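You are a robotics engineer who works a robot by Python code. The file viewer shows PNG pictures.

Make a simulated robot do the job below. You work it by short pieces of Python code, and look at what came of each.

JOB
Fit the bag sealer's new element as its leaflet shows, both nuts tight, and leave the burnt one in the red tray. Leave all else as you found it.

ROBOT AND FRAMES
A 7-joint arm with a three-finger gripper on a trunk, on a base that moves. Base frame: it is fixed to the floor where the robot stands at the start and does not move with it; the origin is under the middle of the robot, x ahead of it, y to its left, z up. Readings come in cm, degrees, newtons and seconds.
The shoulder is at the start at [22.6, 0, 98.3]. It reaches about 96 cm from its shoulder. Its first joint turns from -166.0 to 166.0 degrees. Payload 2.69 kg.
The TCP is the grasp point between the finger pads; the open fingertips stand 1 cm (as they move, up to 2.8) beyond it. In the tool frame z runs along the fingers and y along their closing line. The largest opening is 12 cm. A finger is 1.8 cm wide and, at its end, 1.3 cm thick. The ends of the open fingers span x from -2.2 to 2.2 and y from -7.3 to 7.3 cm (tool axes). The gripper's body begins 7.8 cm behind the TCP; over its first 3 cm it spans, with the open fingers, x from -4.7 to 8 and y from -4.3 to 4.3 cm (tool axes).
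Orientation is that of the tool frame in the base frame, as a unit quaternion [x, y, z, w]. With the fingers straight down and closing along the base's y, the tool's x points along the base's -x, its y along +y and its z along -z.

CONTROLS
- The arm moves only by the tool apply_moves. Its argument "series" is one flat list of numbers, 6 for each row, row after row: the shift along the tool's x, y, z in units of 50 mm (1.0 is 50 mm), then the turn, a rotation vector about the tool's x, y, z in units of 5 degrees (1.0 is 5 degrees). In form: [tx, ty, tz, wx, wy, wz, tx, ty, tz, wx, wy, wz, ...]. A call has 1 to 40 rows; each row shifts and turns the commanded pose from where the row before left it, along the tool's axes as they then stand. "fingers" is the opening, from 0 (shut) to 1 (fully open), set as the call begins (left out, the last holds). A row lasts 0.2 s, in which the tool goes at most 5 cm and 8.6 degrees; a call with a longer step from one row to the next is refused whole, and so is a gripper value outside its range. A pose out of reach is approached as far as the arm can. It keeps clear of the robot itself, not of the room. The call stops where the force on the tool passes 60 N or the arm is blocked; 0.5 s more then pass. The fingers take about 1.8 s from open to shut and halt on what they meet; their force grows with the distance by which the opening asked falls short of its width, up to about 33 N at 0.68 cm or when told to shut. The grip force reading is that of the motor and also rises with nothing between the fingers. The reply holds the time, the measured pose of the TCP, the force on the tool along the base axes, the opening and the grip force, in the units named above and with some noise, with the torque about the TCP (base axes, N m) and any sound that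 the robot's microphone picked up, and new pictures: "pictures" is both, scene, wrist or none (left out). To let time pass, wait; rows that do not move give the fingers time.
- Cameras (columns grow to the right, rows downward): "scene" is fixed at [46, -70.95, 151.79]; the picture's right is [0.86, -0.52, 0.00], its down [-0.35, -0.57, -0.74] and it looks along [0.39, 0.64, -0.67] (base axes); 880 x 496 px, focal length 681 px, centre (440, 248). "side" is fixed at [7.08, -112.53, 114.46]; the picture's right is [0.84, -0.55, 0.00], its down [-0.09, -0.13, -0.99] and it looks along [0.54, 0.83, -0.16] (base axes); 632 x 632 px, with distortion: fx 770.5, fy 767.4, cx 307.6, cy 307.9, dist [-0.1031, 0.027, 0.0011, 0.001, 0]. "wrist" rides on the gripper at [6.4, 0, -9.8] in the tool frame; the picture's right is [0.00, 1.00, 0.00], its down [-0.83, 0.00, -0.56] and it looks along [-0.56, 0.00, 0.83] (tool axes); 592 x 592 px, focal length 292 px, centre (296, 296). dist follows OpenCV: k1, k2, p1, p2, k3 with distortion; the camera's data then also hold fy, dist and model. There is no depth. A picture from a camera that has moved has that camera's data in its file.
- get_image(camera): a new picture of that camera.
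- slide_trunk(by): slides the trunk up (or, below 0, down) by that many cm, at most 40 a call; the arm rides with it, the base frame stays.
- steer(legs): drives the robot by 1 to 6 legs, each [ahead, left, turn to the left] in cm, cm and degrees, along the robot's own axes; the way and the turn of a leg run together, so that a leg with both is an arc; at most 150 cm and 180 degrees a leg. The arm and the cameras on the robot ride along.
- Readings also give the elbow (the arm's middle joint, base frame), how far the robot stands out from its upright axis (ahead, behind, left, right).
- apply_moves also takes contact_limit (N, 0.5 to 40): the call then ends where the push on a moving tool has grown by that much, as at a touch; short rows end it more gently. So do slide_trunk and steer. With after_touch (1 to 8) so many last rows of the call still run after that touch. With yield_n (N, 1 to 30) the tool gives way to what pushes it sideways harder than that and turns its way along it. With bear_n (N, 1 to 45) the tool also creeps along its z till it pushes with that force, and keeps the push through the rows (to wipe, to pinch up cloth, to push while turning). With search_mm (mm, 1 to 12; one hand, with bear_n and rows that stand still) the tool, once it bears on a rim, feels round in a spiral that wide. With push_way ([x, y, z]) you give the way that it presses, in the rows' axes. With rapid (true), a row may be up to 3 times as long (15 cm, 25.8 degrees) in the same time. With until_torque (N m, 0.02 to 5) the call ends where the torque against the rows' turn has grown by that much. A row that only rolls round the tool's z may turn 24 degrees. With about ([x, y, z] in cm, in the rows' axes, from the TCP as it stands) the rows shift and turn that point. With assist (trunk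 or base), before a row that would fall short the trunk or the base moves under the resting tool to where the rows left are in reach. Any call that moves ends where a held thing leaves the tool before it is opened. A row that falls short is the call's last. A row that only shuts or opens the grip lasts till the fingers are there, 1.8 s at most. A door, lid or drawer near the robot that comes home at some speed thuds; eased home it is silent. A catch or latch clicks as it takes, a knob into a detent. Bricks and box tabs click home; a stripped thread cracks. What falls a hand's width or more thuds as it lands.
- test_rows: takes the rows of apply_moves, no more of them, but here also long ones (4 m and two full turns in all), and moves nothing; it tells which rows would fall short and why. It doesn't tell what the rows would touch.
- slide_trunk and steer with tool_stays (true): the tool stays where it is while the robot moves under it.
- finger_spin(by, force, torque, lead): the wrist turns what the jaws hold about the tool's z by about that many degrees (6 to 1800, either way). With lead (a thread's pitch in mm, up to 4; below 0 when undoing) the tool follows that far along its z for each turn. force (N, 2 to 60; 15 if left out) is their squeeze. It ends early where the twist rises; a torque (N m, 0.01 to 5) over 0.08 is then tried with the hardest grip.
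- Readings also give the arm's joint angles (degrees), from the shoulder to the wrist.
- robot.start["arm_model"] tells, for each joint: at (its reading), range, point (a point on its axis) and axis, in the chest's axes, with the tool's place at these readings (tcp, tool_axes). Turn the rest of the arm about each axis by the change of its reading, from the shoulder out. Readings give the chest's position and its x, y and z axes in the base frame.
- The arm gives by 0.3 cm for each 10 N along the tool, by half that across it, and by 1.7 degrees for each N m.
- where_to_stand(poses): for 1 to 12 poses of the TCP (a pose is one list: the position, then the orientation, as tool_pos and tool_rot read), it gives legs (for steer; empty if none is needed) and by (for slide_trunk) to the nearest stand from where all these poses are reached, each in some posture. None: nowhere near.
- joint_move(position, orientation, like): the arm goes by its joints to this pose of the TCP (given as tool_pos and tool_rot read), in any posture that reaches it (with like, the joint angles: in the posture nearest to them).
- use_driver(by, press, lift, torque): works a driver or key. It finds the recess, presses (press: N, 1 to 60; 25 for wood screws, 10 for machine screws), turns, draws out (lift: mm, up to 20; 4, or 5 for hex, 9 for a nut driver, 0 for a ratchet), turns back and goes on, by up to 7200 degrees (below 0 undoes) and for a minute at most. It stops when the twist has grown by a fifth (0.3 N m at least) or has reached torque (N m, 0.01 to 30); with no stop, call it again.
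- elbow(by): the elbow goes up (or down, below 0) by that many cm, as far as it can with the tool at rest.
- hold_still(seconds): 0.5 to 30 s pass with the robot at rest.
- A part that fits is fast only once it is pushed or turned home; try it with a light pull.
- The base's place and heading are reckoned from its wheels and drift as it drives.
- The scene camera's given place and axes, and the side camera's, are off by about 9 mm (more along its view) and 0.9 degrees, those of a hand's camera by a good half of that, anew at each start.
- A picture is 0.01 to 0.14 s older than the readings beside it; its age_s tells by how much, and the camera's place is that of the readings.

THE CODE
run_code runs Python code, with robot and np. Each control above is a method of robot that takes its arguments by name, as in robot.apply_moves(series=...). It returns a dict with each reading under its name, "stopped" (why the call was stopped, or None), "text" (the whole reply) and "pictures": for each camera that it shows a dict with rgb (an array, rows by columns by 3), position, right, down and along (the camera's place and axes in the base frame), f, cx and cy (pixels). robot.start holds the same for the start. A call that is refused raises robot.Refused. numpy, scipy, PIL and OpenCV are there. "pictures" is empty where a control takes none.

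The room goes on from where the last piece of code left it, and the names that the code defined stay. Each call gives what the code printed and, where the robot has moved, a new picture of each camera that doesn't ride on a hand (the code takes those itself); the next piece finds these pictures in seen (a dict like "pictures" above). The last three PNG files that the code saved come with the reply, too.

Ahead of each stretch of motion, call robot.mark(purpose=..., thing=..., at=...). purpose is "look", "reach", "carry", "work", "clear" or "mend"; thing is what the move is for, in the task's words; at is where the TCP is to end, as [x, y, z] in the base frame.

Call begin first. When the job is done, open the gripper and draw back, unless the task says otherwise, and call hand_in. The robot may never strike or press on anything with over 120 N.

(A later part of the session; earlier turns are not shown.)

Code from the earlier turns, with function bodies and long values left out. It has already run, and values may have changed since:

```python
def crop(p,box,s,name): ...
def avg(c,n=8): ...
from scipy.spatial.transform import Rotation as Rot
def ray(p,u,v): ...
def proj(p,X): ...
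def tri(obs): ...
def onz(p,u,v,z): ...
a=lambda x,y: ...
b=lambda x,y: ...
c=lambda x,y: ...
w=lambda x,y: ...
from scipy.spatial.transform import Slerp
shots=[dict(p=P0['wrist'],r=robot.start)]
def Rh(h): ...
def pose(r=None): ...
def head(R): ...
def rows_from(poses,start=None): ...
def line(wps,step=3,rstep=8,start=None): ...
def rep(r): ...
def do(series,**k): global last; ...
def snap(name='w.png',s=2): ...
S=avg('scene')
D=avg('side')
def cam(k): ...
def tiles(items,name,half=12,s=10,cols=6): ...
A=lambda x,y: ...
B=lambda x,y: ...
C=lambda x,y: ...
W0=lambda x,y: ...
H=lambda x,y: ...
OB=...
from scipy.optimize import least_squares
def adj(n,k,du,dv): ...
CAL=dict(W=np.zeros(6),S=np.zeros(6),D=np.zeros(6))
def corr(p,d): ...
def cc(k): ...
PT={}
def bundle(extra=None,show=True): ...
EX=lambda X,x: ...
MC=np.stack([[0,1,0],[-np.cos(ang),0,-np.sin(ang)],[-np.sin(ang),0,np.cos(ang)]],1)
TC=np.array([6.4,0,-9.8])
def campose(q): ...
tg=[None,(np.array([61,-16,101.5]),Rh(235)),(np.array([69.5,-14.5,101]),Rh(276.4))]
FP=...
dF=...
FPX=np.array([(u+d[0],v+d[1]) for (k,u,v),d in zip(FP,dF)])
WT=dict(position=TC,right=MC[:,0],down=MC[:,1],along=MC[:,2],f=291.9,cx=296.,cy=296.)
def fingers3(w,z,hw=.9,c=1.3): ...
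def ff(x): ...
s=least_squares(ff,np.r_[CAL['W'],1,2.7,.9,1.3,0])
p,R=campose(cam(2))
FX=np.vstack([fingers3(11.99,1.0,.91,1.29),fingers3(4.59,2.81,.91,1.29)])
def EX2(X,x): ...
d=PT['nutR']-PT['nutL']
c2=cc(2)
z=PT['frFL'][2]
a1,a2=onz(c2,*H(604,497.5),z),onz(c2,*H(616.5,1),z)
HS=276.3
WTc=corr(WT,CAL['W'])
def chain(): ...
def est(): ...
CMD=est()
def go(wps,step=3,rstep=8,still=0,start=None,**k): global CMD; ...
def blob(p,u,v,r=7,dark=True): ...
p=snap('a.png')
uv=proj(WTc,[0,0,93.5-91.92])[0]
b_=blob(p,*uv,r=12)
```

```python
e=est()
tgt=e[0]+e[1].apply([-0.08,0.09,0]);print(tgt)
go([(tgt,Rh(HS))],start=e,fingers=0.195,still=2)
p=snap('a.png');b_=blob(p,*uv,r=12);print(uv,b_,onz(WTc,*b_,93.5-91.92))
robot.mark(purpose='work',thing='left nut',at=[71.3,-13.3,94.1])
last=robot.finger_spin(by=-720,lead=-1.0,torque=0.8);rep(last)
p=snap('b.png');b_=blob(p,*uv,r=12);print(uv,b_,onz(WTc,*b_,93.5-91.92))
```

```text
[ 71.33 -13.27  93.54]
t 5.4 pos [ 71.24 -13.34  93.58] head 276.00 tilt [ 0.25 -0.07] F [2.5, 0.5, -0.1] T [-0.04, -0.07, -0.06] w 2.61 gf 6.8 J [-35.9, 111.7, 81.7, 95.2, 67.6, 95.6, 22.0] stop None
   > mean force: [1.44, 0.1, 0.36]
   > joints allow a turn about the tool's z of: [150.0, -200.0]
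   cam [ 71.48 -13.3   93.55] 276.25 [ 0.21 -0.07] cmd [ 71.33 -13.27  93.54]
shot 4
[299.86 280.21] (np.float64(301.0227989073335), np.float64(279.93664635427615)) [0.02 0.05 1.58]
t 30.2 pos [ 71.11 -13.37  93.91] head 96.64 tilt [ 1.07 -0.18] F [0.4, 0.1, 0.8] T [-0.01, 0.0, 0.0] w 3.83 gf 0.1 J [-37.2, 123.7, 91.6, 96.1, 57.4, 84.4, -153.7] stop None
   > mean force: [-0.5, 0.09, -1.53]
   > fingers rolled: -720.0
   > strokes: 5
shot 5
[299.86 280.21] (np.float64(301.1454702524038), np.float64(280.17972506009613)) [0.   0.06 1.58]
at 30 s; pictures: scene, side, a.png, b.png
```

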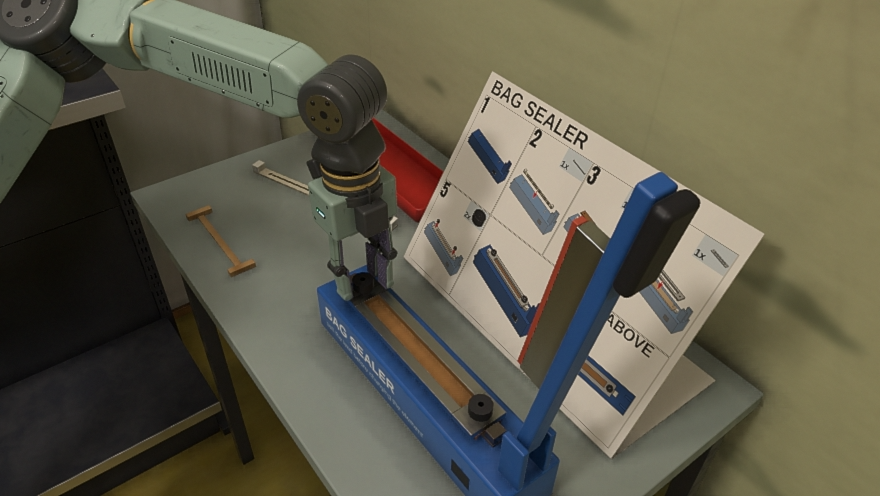

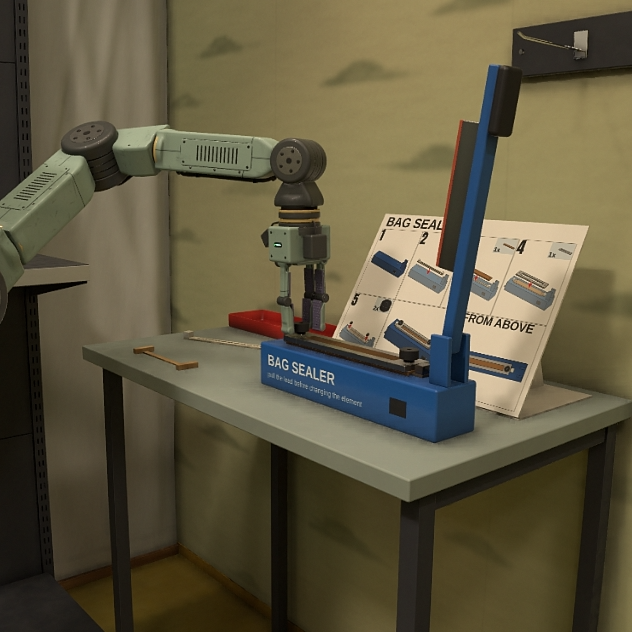

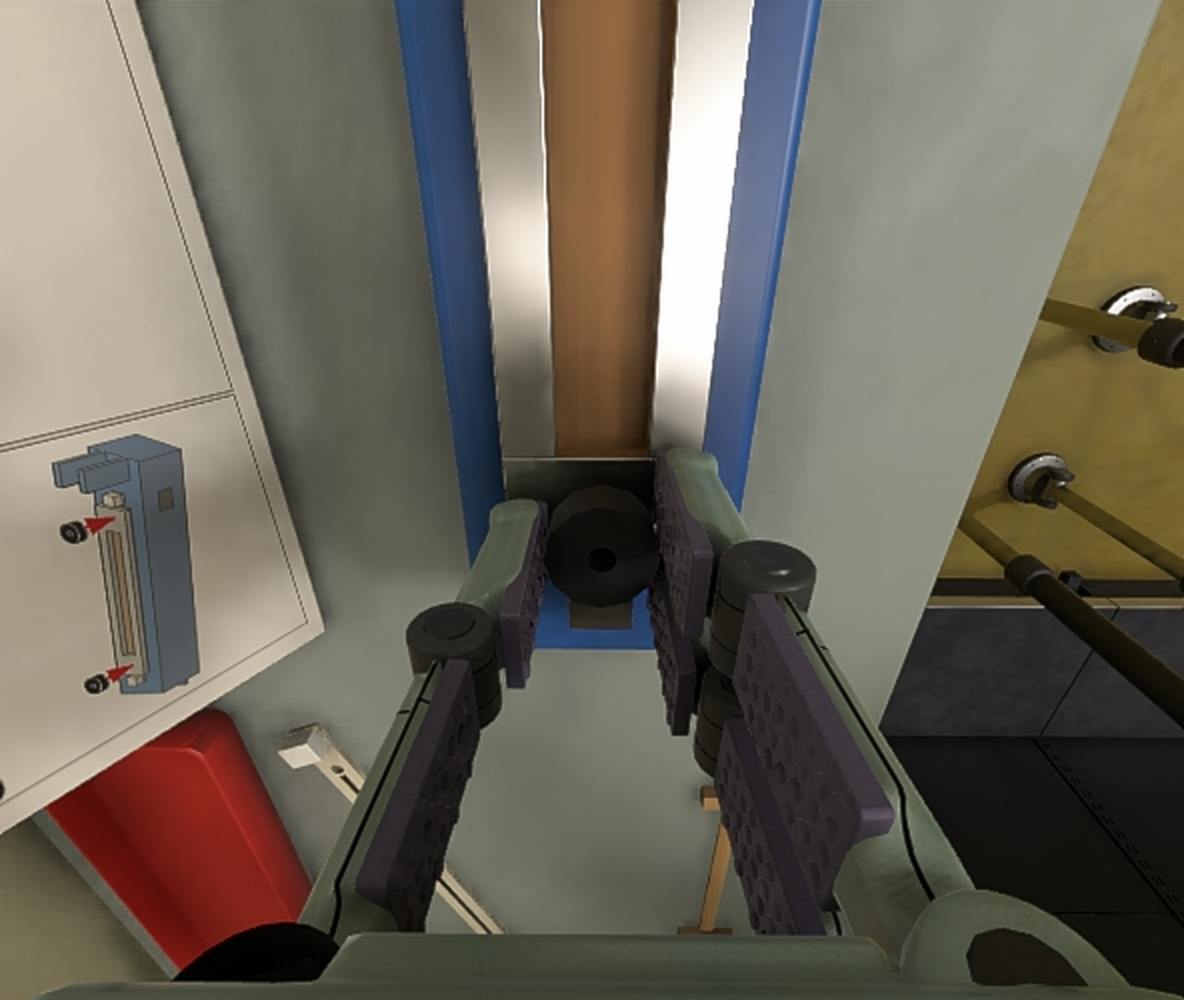

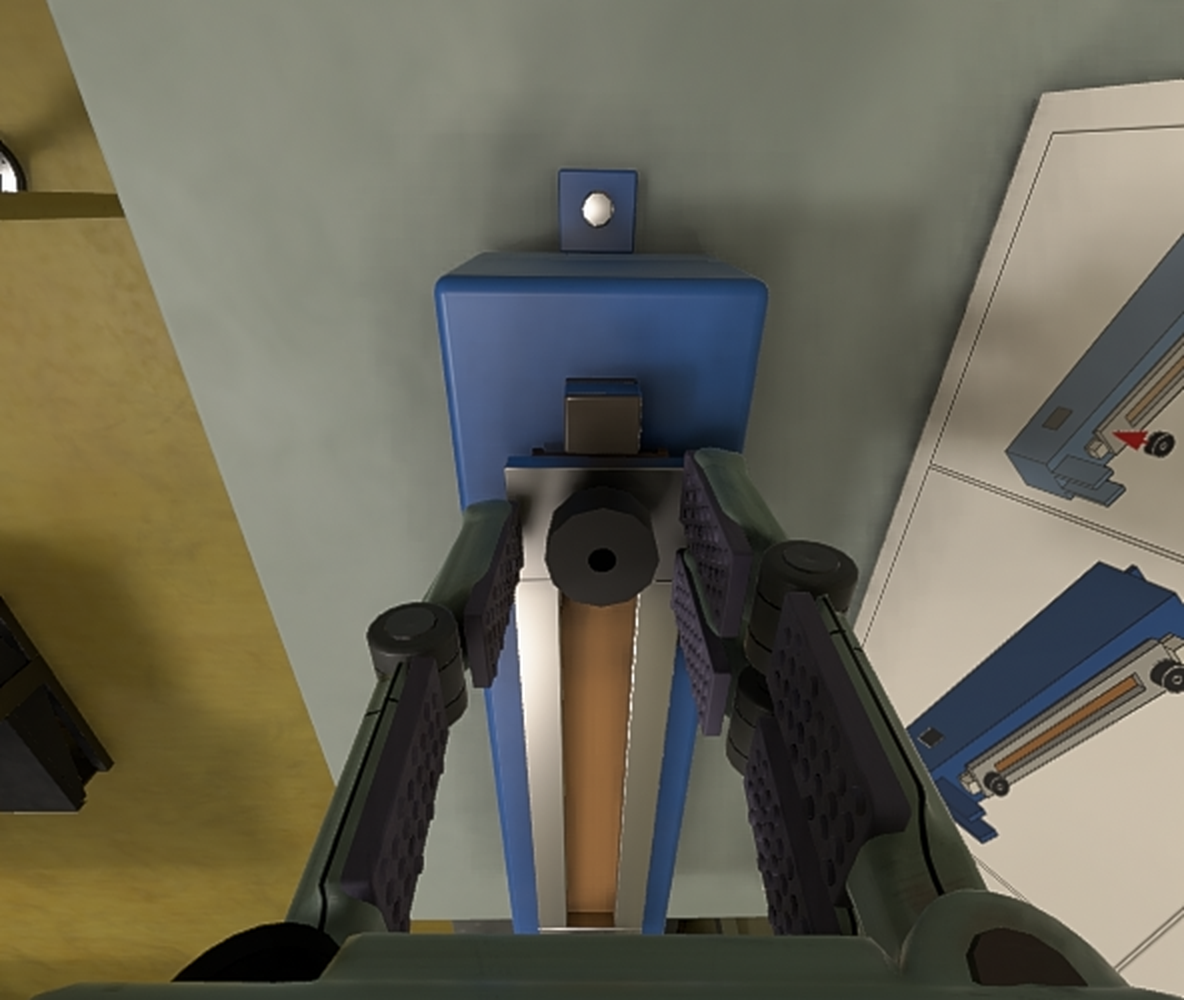

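```python
D1=avg('side');S1=avg('scene')
u,v=OB['nutL']['D'];us,vs=OB['nutL']['S']
tiles([('before',D,u,v+4),('now',D1,u,v+4),('before',S,us,vs),('now',S1,us,vs)],'a.png',half=18,s=14,cols=2)
print(blob(S,us,vs,5),blob(S1,us,vs,5),proj(cc('S'),[PT['nutL'],PT['nutL']+[0,0,1]]))
p,R=campose(cam(5));print(p,head(R),np.degrees(R.as_matrix()[:2,2]));print(last['text'])
```

```text
(np.float64(363.1404024305209), np.float64(280.34998505827275)) (np.float64(362.55555555555554), np.float64(279.0833333333333)) [[362.83 280.7 ]
 [362.37 274.87]]
[ 71.31 -13.35  93.9 ] 97.06288983615966 [ 1.08 -0.22]
time_s: 30.2
tool_pos: [71.11, -13.37, 93.91]
tool_rot: [0.665, 0.747, 0.005, 0.008]
force: [0.4, 0.1, 0.8]
mean force: [-0.5, 0.09, -1.53]
torque: [-0.01, 0.0, 0.0]
grip_width: 3.83
finger_force: 0.1
joint angles: [-37.2, 123.7, 91.6, 96.1, 57.4, 84.4, -153.7]
elbow: [48.41, 15.32, 118.37]
trunk travel left (down, up): [-56.2, 5.2]
robot x, y, heading: [-0.26, 0.09, 0.1]
stands out: [75.9, 30.6, 30.6, 30.6]
chest position: [12.56, -0.0, 98.55]
chest axes: [[1.0, 0.0, -0.0001], [0.0, 1.0, 0.0], [0.0001, 0.0, 1.0]]
fingers rolled: -720.0
strokes: 5
at 30 s; pictures: a.png
```

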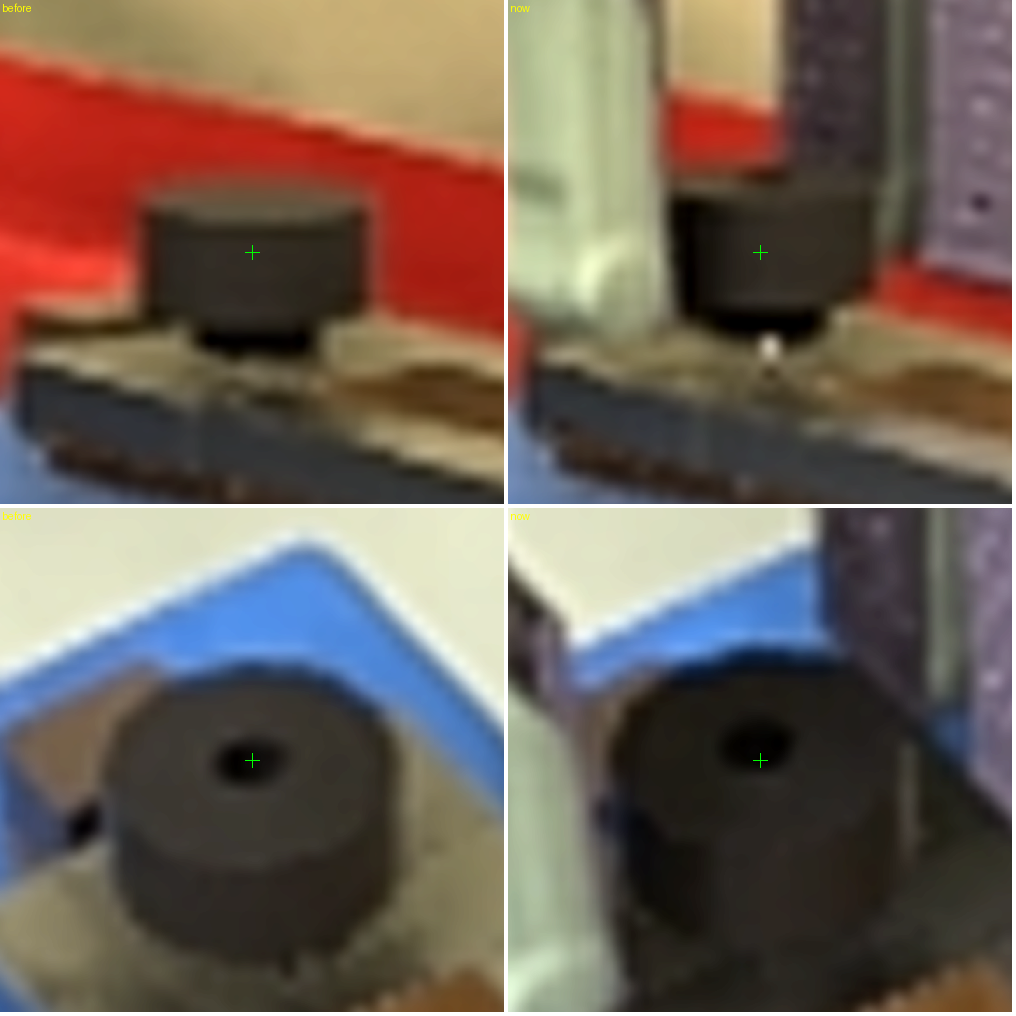

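```python
def rollrows(deg,mx=23.5):
    n=int(np.ceil(abs(deg)/mx));return [0.,0.,0.,0.,0.,deg/n/5]*n
e=est()
mid=(e[0],e[1]*Rot.from_rotvec([0,0,np.radians(200)]))
T=(np.array([71.33,-13.33,93.8]),Rh(250))
do(rollrows(200)+rows_from([T],mid));CMD=T
p=snap('a.png');b_=blob(p,*uv,r=12);print(b_,onz(WTc,*b_,1.66))
last=robot.finger_spin(by=-1800,lead=-1.0);rep(last)
p=snap('b.png');b_=blob(p,*uv,r=12);print(b_,onz(WTc,*b_,1.66))
```

```text
t 32.7 pos [ 71.18 -13.32  93.78] head 249.64 tilt [0.03 0.16] F [-0.1, 0.5, -0.3] T [-0.03, -0.01, 0.0] w 3.88 gf 0.1 J [-34.0, 104.2, 75.2, 95.0, 74.1, 103.2, 45.9] stop None
   > joints allow a turn about the tool's z of: [120.0, -220.0]
shot 6
(np.float64(298.4615078311654), np.float64(281.1915317228564)) [-0.1  -0.06  1.66]
t 59.0 pos [ 71.2  -13.5   94.43] head 90.32 tilt [ 0.24 -0.08] F [-0.9, 0.3, -0.7] T [0.01, 0.03, 0.02] w 2.6 gf 33.2 J [-36.7, 120.3, 88.3, 94.9, 59.9, 88.7, -148.7] stop it has come off its thread and is still held
   > fingers rolled: -740.0
   > strokes: 5
   > stopped: it has come off its thread and is still held
shot 7
(np.float64(301.2622105061683), np.float64(280.7424701153625)) [-0.08  0.07  1.66]
at 59 s; pictures: scene, side, a.png, b.png
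```

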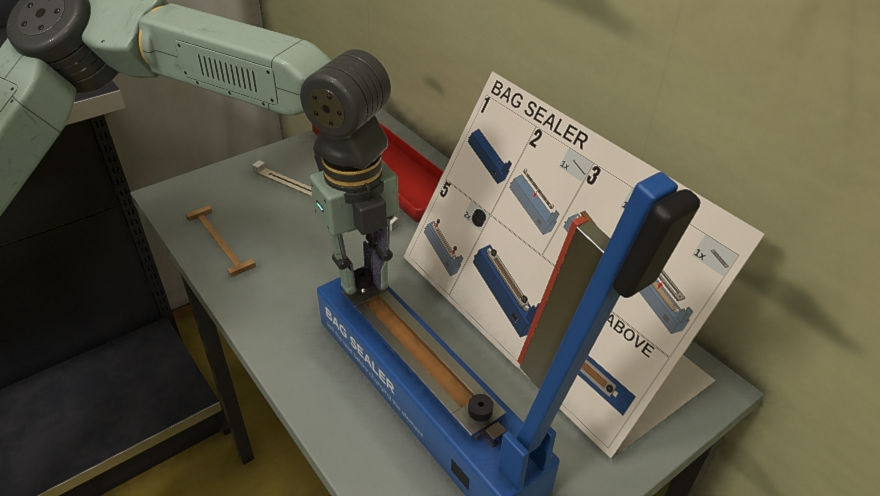

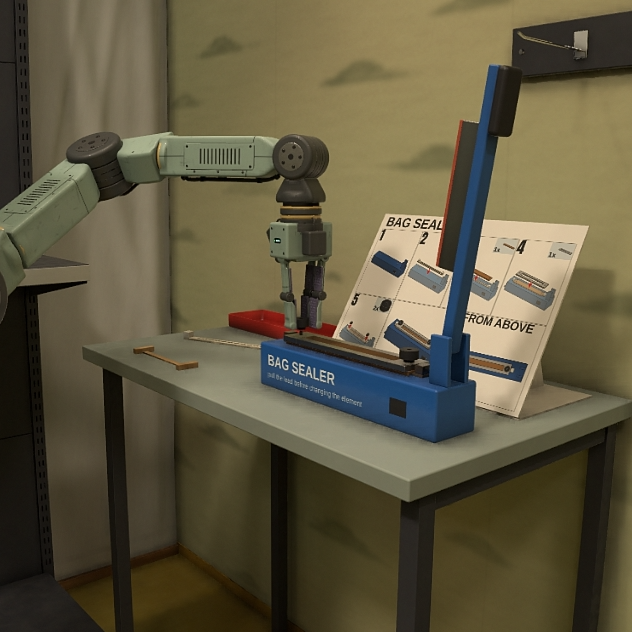

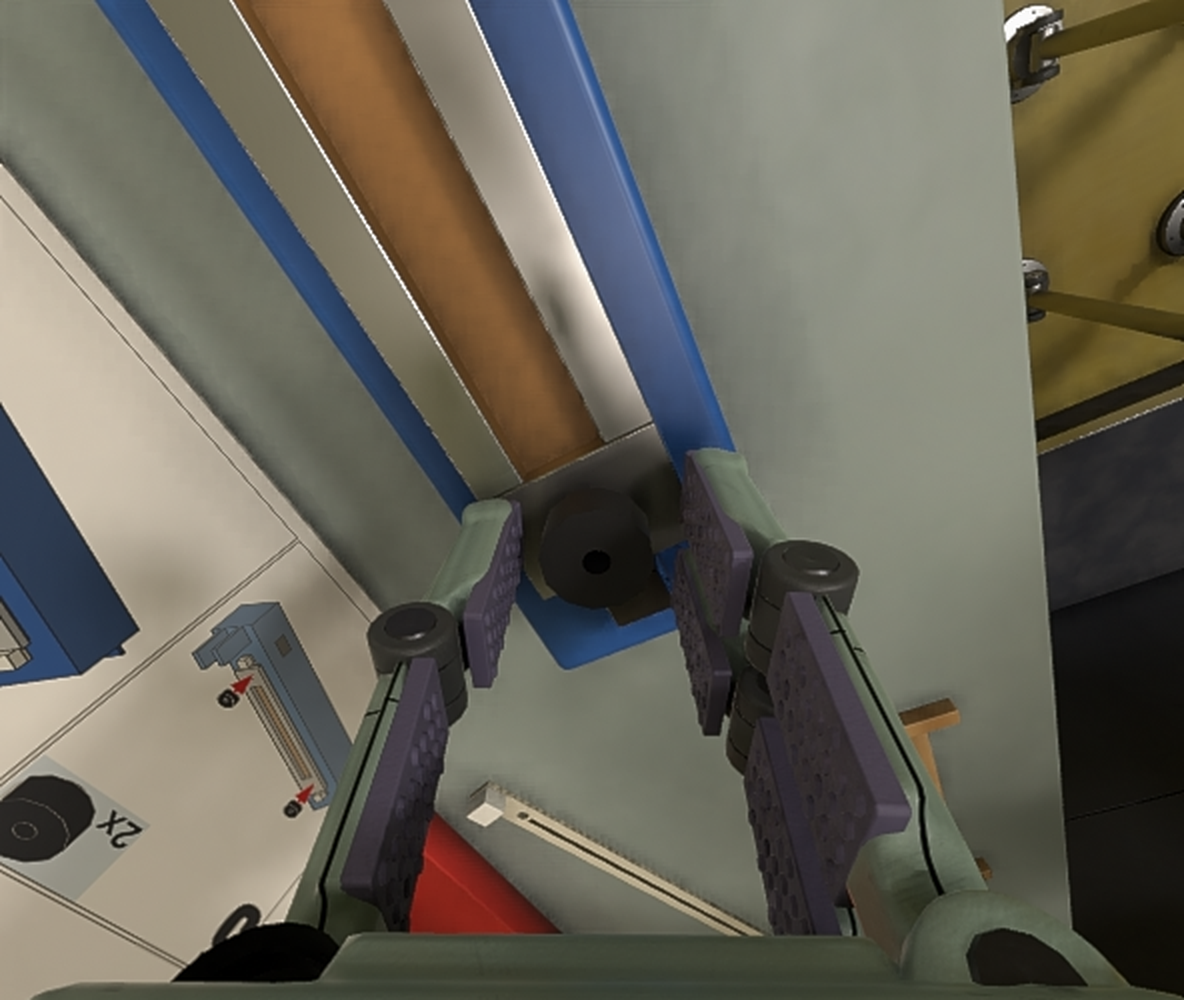

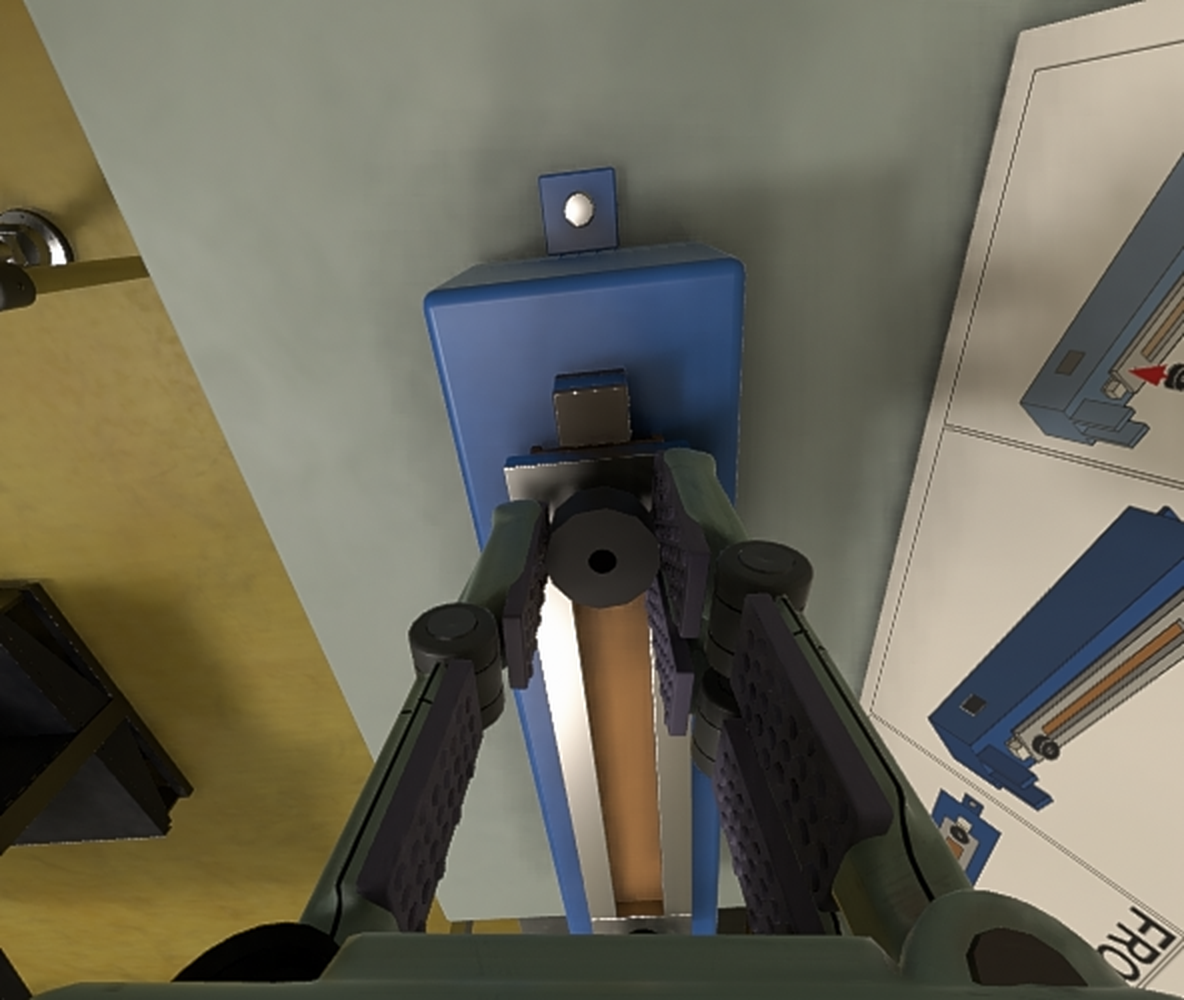

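```python
from scipy.interpolate import PchipInterpolator
def smooth(wps,step=3.0,rstep=8.2,start=None,rad=3.0):
    # polyline with rounded corners, eased at both ends
    p,R=start or CMD;pts=[p]+[np.array(w[0],float) for w in wps];Rs=[R]+[w[1] for w in wps]
    seg=[max(np.linalg.norm(pts[i+1]-pts[i])/step,np.degrees((Rs[i].inv()*Rs[i+1]).magnitude())/rstep,1e-3) for i in range(len(wps))]
    t=np.r_[0,np.cumsum(seg)];sl=Slerp(t,Rot.concatenate(Rs));pts=np.array(pts)
    n=int(np.ceil(t[-1]+2));wv=np.ones(n);wv[0]=.35;wv[-1]=.25
    if n>4: wv[1]=.8;wv[-2]=.6
    ts=np.clip(np.cumsum(wv)/wv.sum()*t[-1],0,t[-1]);out=[]
    for s in ts:
        hw=min(rad/step,s,t[-1]-s);ss=np.linspace(s-hw,s+hw,11)
        out.append((np.array([np.interp(ss,t,pts[:,j]).mean() for j in range(3)]),sl(s)))
    return out
def run(L,start=None,still=0,**k):
    global CMD
    st=start or CMD;r=do(rows_from(L,st)+[0.]*6*still,**k)
    CMD=L[-1] if not r['stopped'] else est()
    p,R=campose(robot.get_image(camera='wrist')['pictures']['wrist']);print('   cam',p,'%.2f'%head(R),np.degrees(R.as_matrix()[:2,2]),'cmd',CMD[0]);return r
def flow(wps,step=3.0,rstep=8.2,rad=2.0,start=None,**k): return run(smooth(wps,step,rstep,start,rad),start,**k)
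CMD=est();NL=np.array([66.0,-2.0])
robot.mark(purpose='carry',thing='left nut',at=[66,-2,84.9])
flow([(CMD[0]+[0,0,2.5],Rh(90)),([67,-3.5,95],Rh(45)),([66,-2,90],Rh(22)),([66,-2,85.6],Rh(10))])
p=snap('a.png')
go([([66,-2,84.4],Rh(10))],step=0.08,contact_limit=2.5)
p=snap('b.png');b_=blob(p,*uv,r=12);print(b_,onz(WTc,*b_,1.66))
```

```text
t 62.0 pos [65.89 -2.01 85.64] head 9.87 tilt [0.09 0.24] F [-0.3, -0.2, 0.4] T [-0.01, -0.01, 0.03] w 2.6 gf 32.8 J [-56.1, 100.3, 80.3, 115.1, 76.7, 94.5, -70.2] stop None
   > joints allow a turn about the tool's z of: [240.0, -110.0]
   cam [66.12 -1.89 85.71] 10.13 [0.08 0.27] cmd [66.  -2.  85.6]
shot 8
t 64.7 pos [65.9  -1.87 85.  ] head 9.98 tilt [0.09 0.24] F [-0.1, 0.5, 0.4] T [-0.01, 0.01, -0.03] w 2.6 gf 32.8 J [-56.2, 99.9, 80.9, 115.3, 77.3, 94.0, -70.4] stop stopped in row 11: the force on the tool changed by as much as was asked; the commanded pose now lies on the row's line, as far along as the tool got
   > joints allow a turn about the tool's z of: [240.0, -110.0]
   > stopped in row 11: the force on the tool changed by as much as was asked; the commanded pose now lies on the row's line, as far along as the tool got
   cam [65.96 -1.92 85.05] 10.21 [0.02 0.2 ] cmd [65.93 -1.89 85.03]
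shot 9
(np.float64(301.23548302529827), np.float64(281.22386070695154)) [-0.1   0.07  1.66]
at 65 s; pictures: scene, side, a.png, b.png
```

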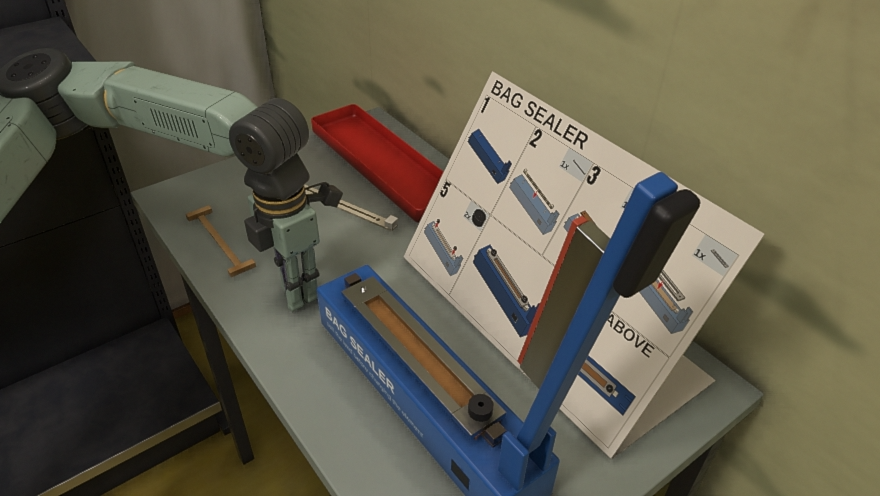

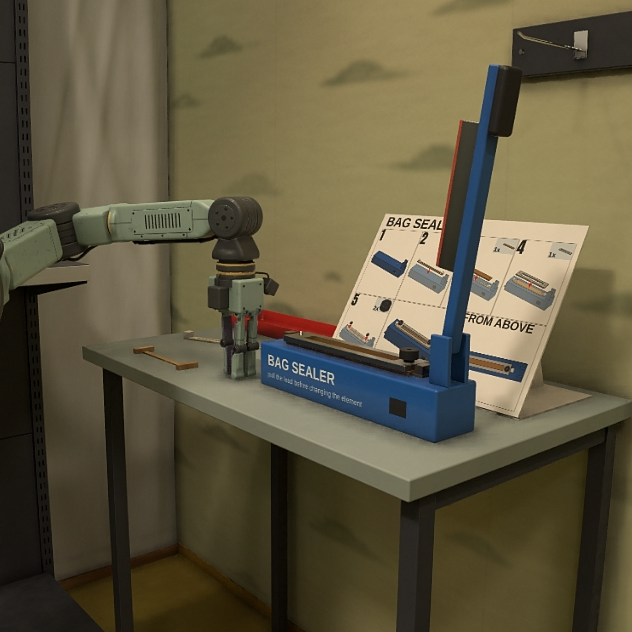

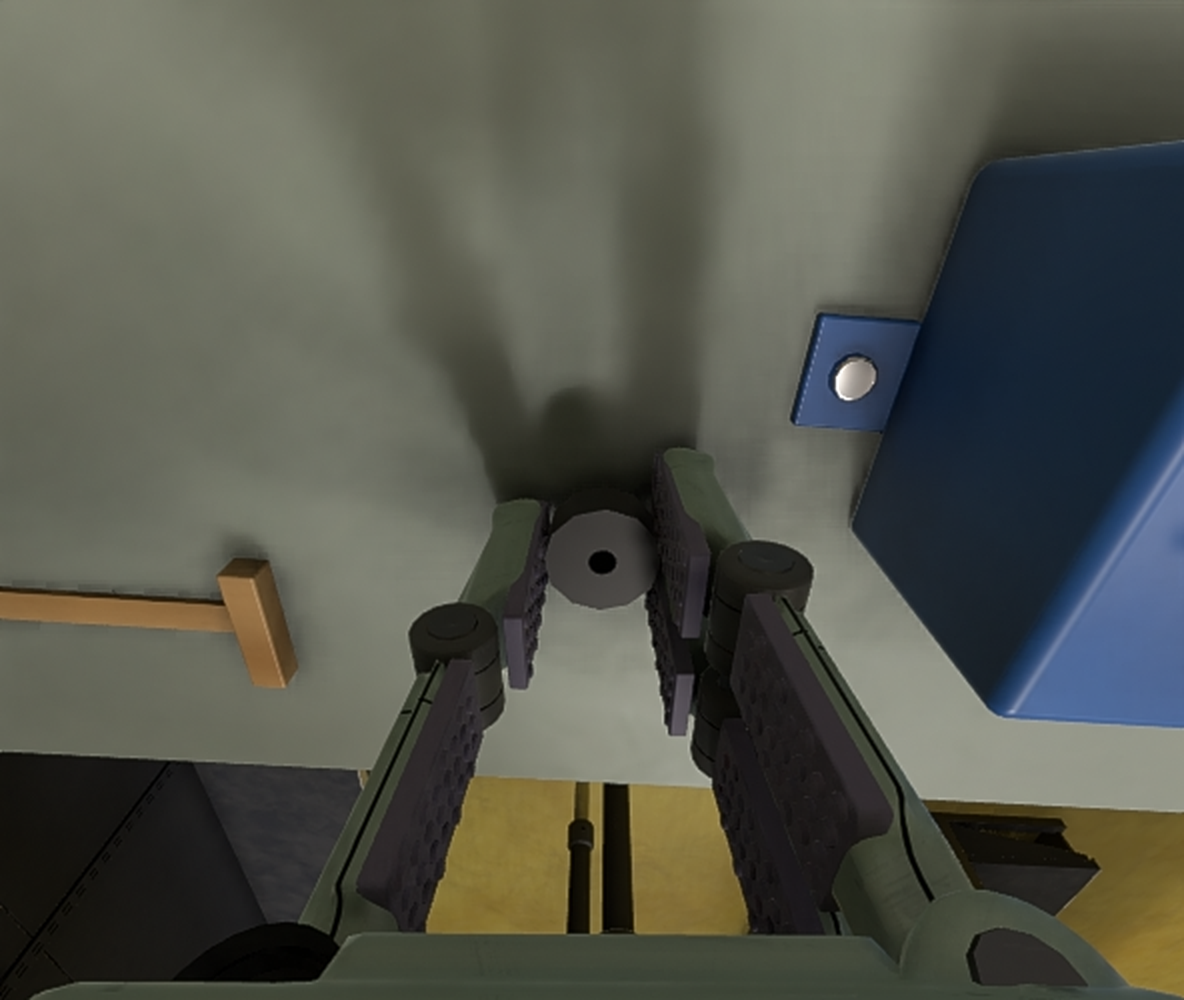

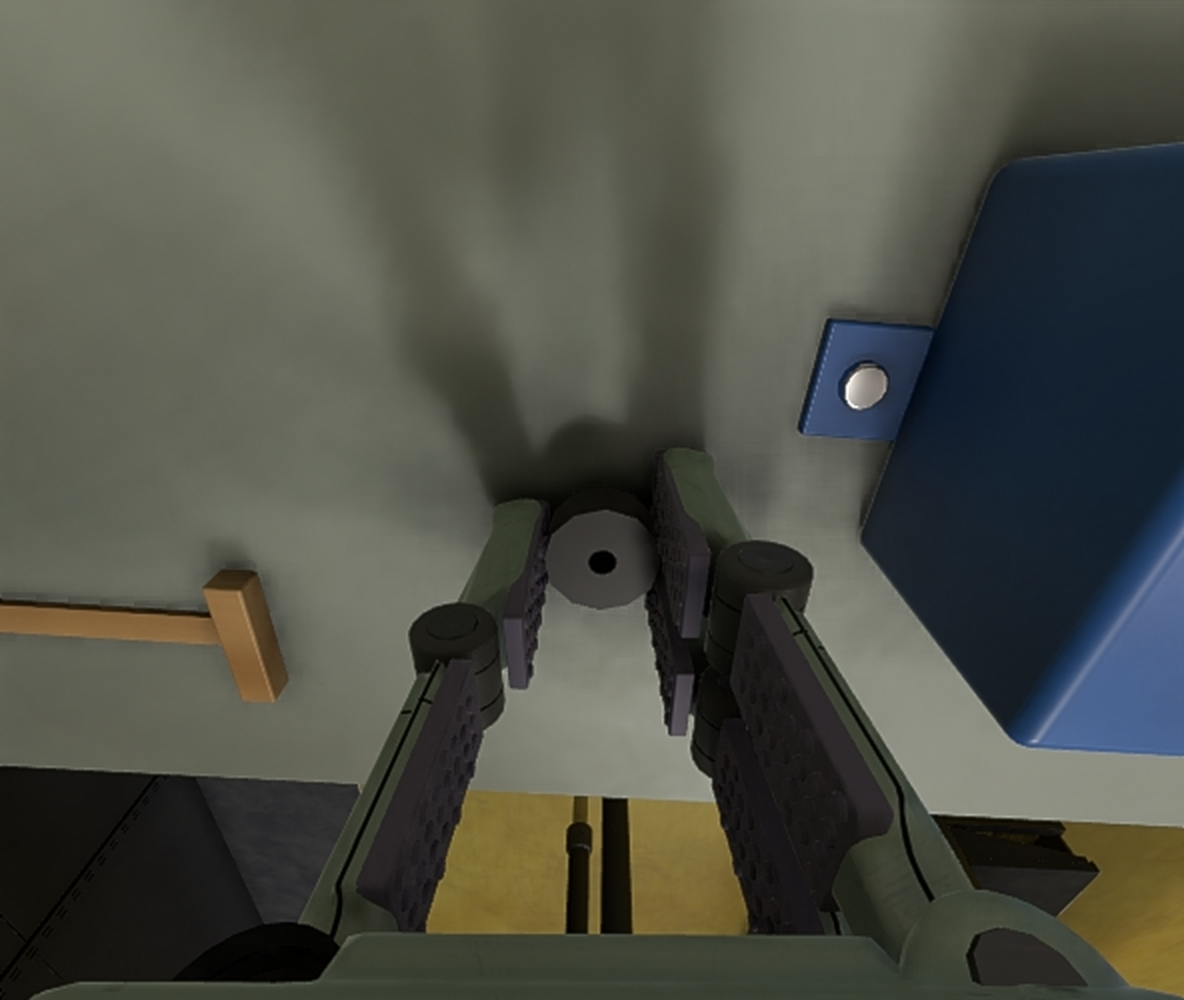

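```python
NLpos=CMD[0]+CMD[1].apply([-.05,.03,0])
U=np.array([np.cos(np.radians(HS)),np.sin(np.radians(HS)),0]);V=np.cross([0,0,1.],U);Z=np.array([0,0,1.])
def Rt(h,al): return Rot.from_rotvec(-V*np.radians(al))*Rh(h)
print(U,V,Rt(308,4).apply(Z))
robot.mark(purpose='clear',thing='left nut',at=[66,-2,88])
do([0.]*6,fingers=0.33)
NR=np.array([73.9,-36.17,91.32])
TR=NR-Rt(308,4).apply(Z)*2.28
robot.mark(purpose='reach',thing='right nut',at=list(TR))
flow([([66,-2,90],Rh(10)),([66.5,-4,97],Rh(355)),(TR+[0,0,4.5]-U*4,Rt(312,4)),(TR+[0,0,2.6]-U*0.6,Rt(308,4))],step=4)
p=snap('a.png');c_=cc(len(shots)-1);uv2=proj(c_,PT['nutR'])[0];b_=blob(p,*uv2,r=10);print(uv2,b_,onz(c_,*b_,91.92))
D1=avg('side');crop(D1,(340,90,520,390),4,'b.png')
```

```text
[ 0.11 -0.99  0.  ] [ 0.99  0.11 -0.  ] [ 0.01 -0.07 -1.  ]
t 65.2 pos [65.9  -1.87 85.  ] head 9.98 tilt [0.09 0.24] F [-0.5, 0.1, 0.6] T [-0.01, 0.02, -0.01] w 3.97 gf 0.0 J [-56.2, 99.9, 80.9, 115.3, 77.3, 94.0, -70.4] stop None
   > mean force: [0.15, -0.04, 0.4]
   > joints allow a turn about the tool's z of: [240.0, -110.0]
t 68.5 pos [ 73.61 -35.47  96.19] head 307.97 tilt [ 0.45 -4.3 ] F [0.4, -0.3, 0.1] T [0.0, 0.0, -0.02] w 3.97 gf 0.1 J [-0.5, 106.8, 80.7, 65.0, 77.0, 101.1, -15.5] stop None
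   > joints allow a turn about the tool's z of: [180.0, -160.0]
   cam [ 73.7  -35.42  96.28] 308.16 [ 0.43 -4.21] cmd [ 73.82 -35.42  96.19]
shot 10
[301.7  246.21] (np.float64(304.1494892747702), np.float64(247.06925434116445)) [ 73.78 -36.2   91.92]
at 68 s; pictures: scene, side, a.png, b.png
```

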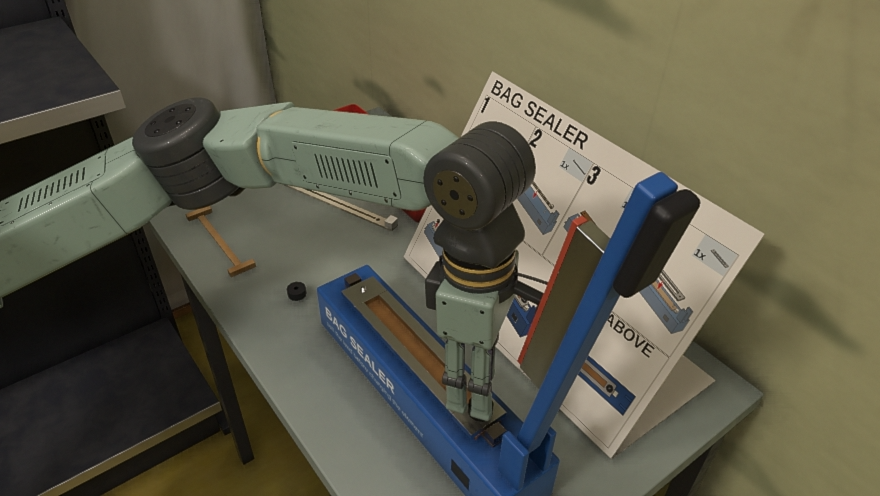

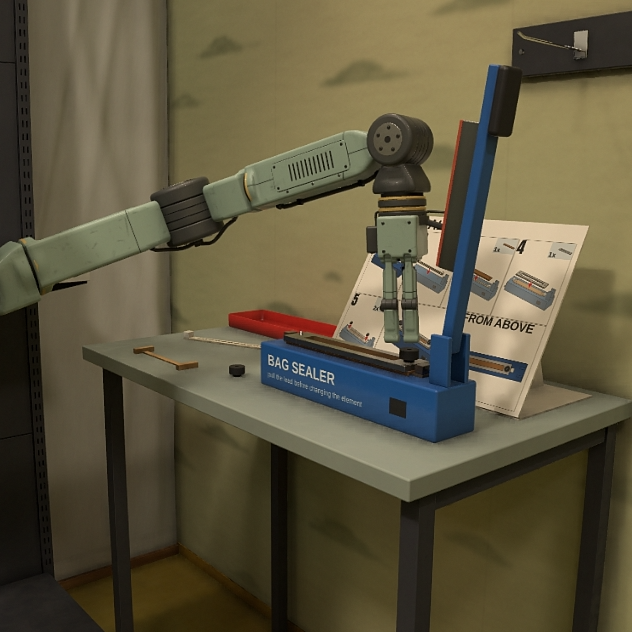

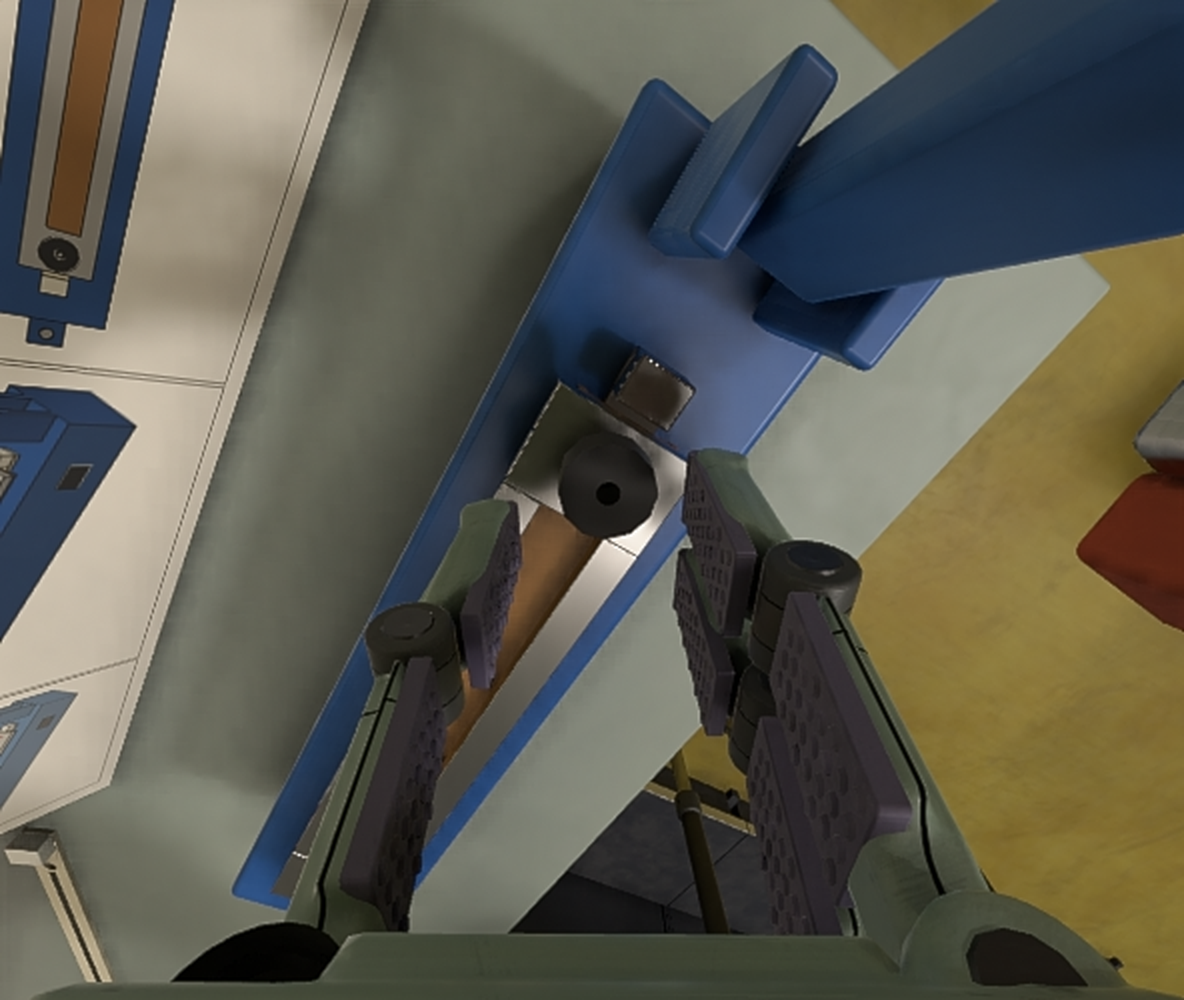

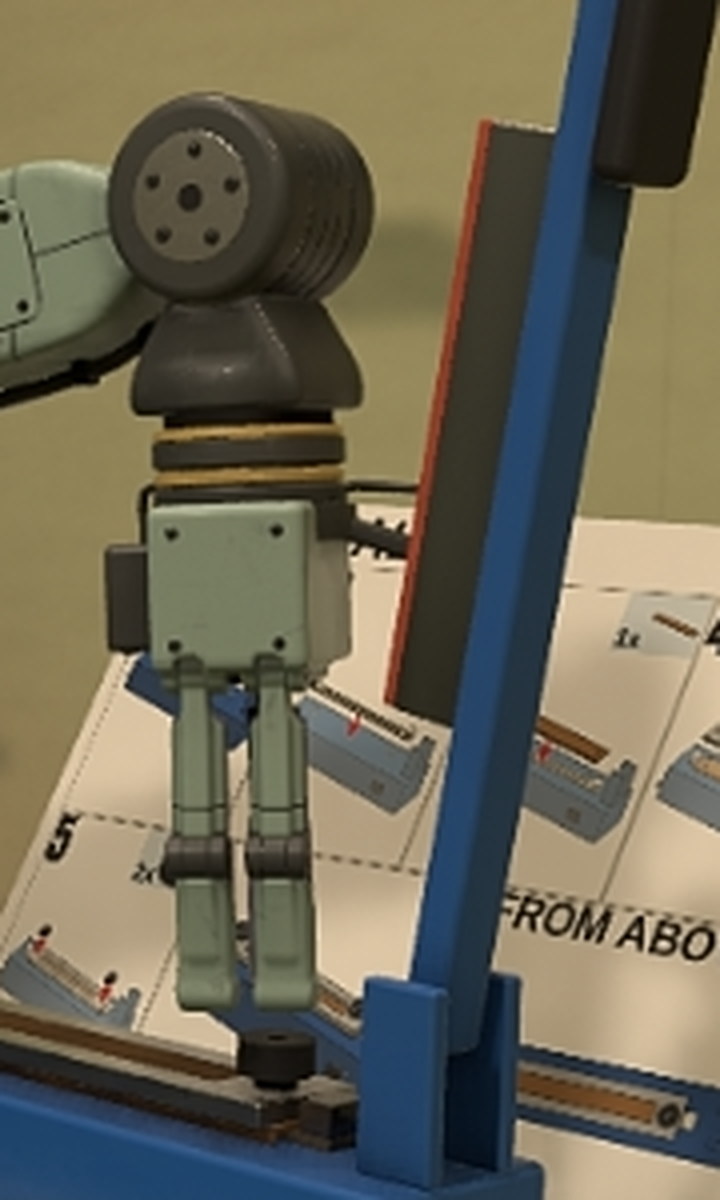

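```python
NR=np.array([73.9,-36.2,91.32]);TR=NR-Rt(308,4).apply(Z)*2.28
flow([(TR+[0,0,1.4]-U*.1,Rt(308,4)),(TR,Rt(308,4))],step=1.5,rad=.5)
p=snap('a.png');b_=blob(p,*uv,r=12);print(b_,onz(WTc,*b_,1.68),'want',CMD[1].inv().apply(NR+[0,0,.6]-TR))
do([0.]*12,fingers=0.0)
robot.mark(purpose='work',thing='right nut',at=list(TR+[0,0,.5]))
def stroke(degs,dz):
    t=sum(degs);return [x for d in degs for x in (0.,0.,dz*d/t/5,0.,0.,d/5)]
do(stroke([-4,-8,-12,-18,-18,-18,-18,-18,-18],-0.037),until_torque=0.9)
p=snap('b.png');b_=blob(p,*uv,r=12);print(b_,onz(WTc,*b_,1.68))
```

```text
t 69.5 pos [ 73.73 -36.24  93.76] head 308.07 tilt [ 0.61 -4.25] F [0.1, 0.3, -0.3] T [-0.01, 0.0, 0.0] w 3.97 gf 0.0 J [-0.2, 104.9, 82.0, 65.9, 78.2, 99.0, -16.1] stop None
   > joints allow a turn about the tool's z of: [180.0, -160.0]
   cam [ 73.75 -36.24  93.81] 308.35 [ 0.48 -4.27] cmd [ 73.88 -36.04  93.59]
shot 11
(np.float64(300.7326627218935), np.float64(280.2280473372781)) [-0.06  0.04  1.68] want [0.04 0.02 1.68]
t 70.7 pos [ 73.72 -36.21  93.68] head 307.96 tilt [ 0.5  -4.19] F [-0.2, 1.5, 0.1] T [0.03, -0.03, -0.01] w 2.59 gf 33.1 J [-0.3, 104.9, 82.0, 66.1, 78.2, 99.0, -16.2] stop None
   > mean force: [0.49, 0.92, -0.02]
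   > joints allow a turn about the tool's z of: [180.0, -160.0]
t 72.9 pos [ 73.68 -36.13  93.69] head 79.73 tilt [ 0.52 -4.19] F [-2.8, 1.9, -0.6] T [-0.03, -0.11, -0.03] w 2.59 gf 32.2 J [-0.8, 110.1, 89.7, 66.3, 70.4, 94.1, -146.9] stop None
   > joints allow a turn about the tool's z of: [320.0, -30.0]
shot 12
(np.float64(301.60370451316794), np.float64(280.5110370451317)) [-0.08  0.08  1.68]
at 73 s; pictures: scene, side, a.png, b.png
```

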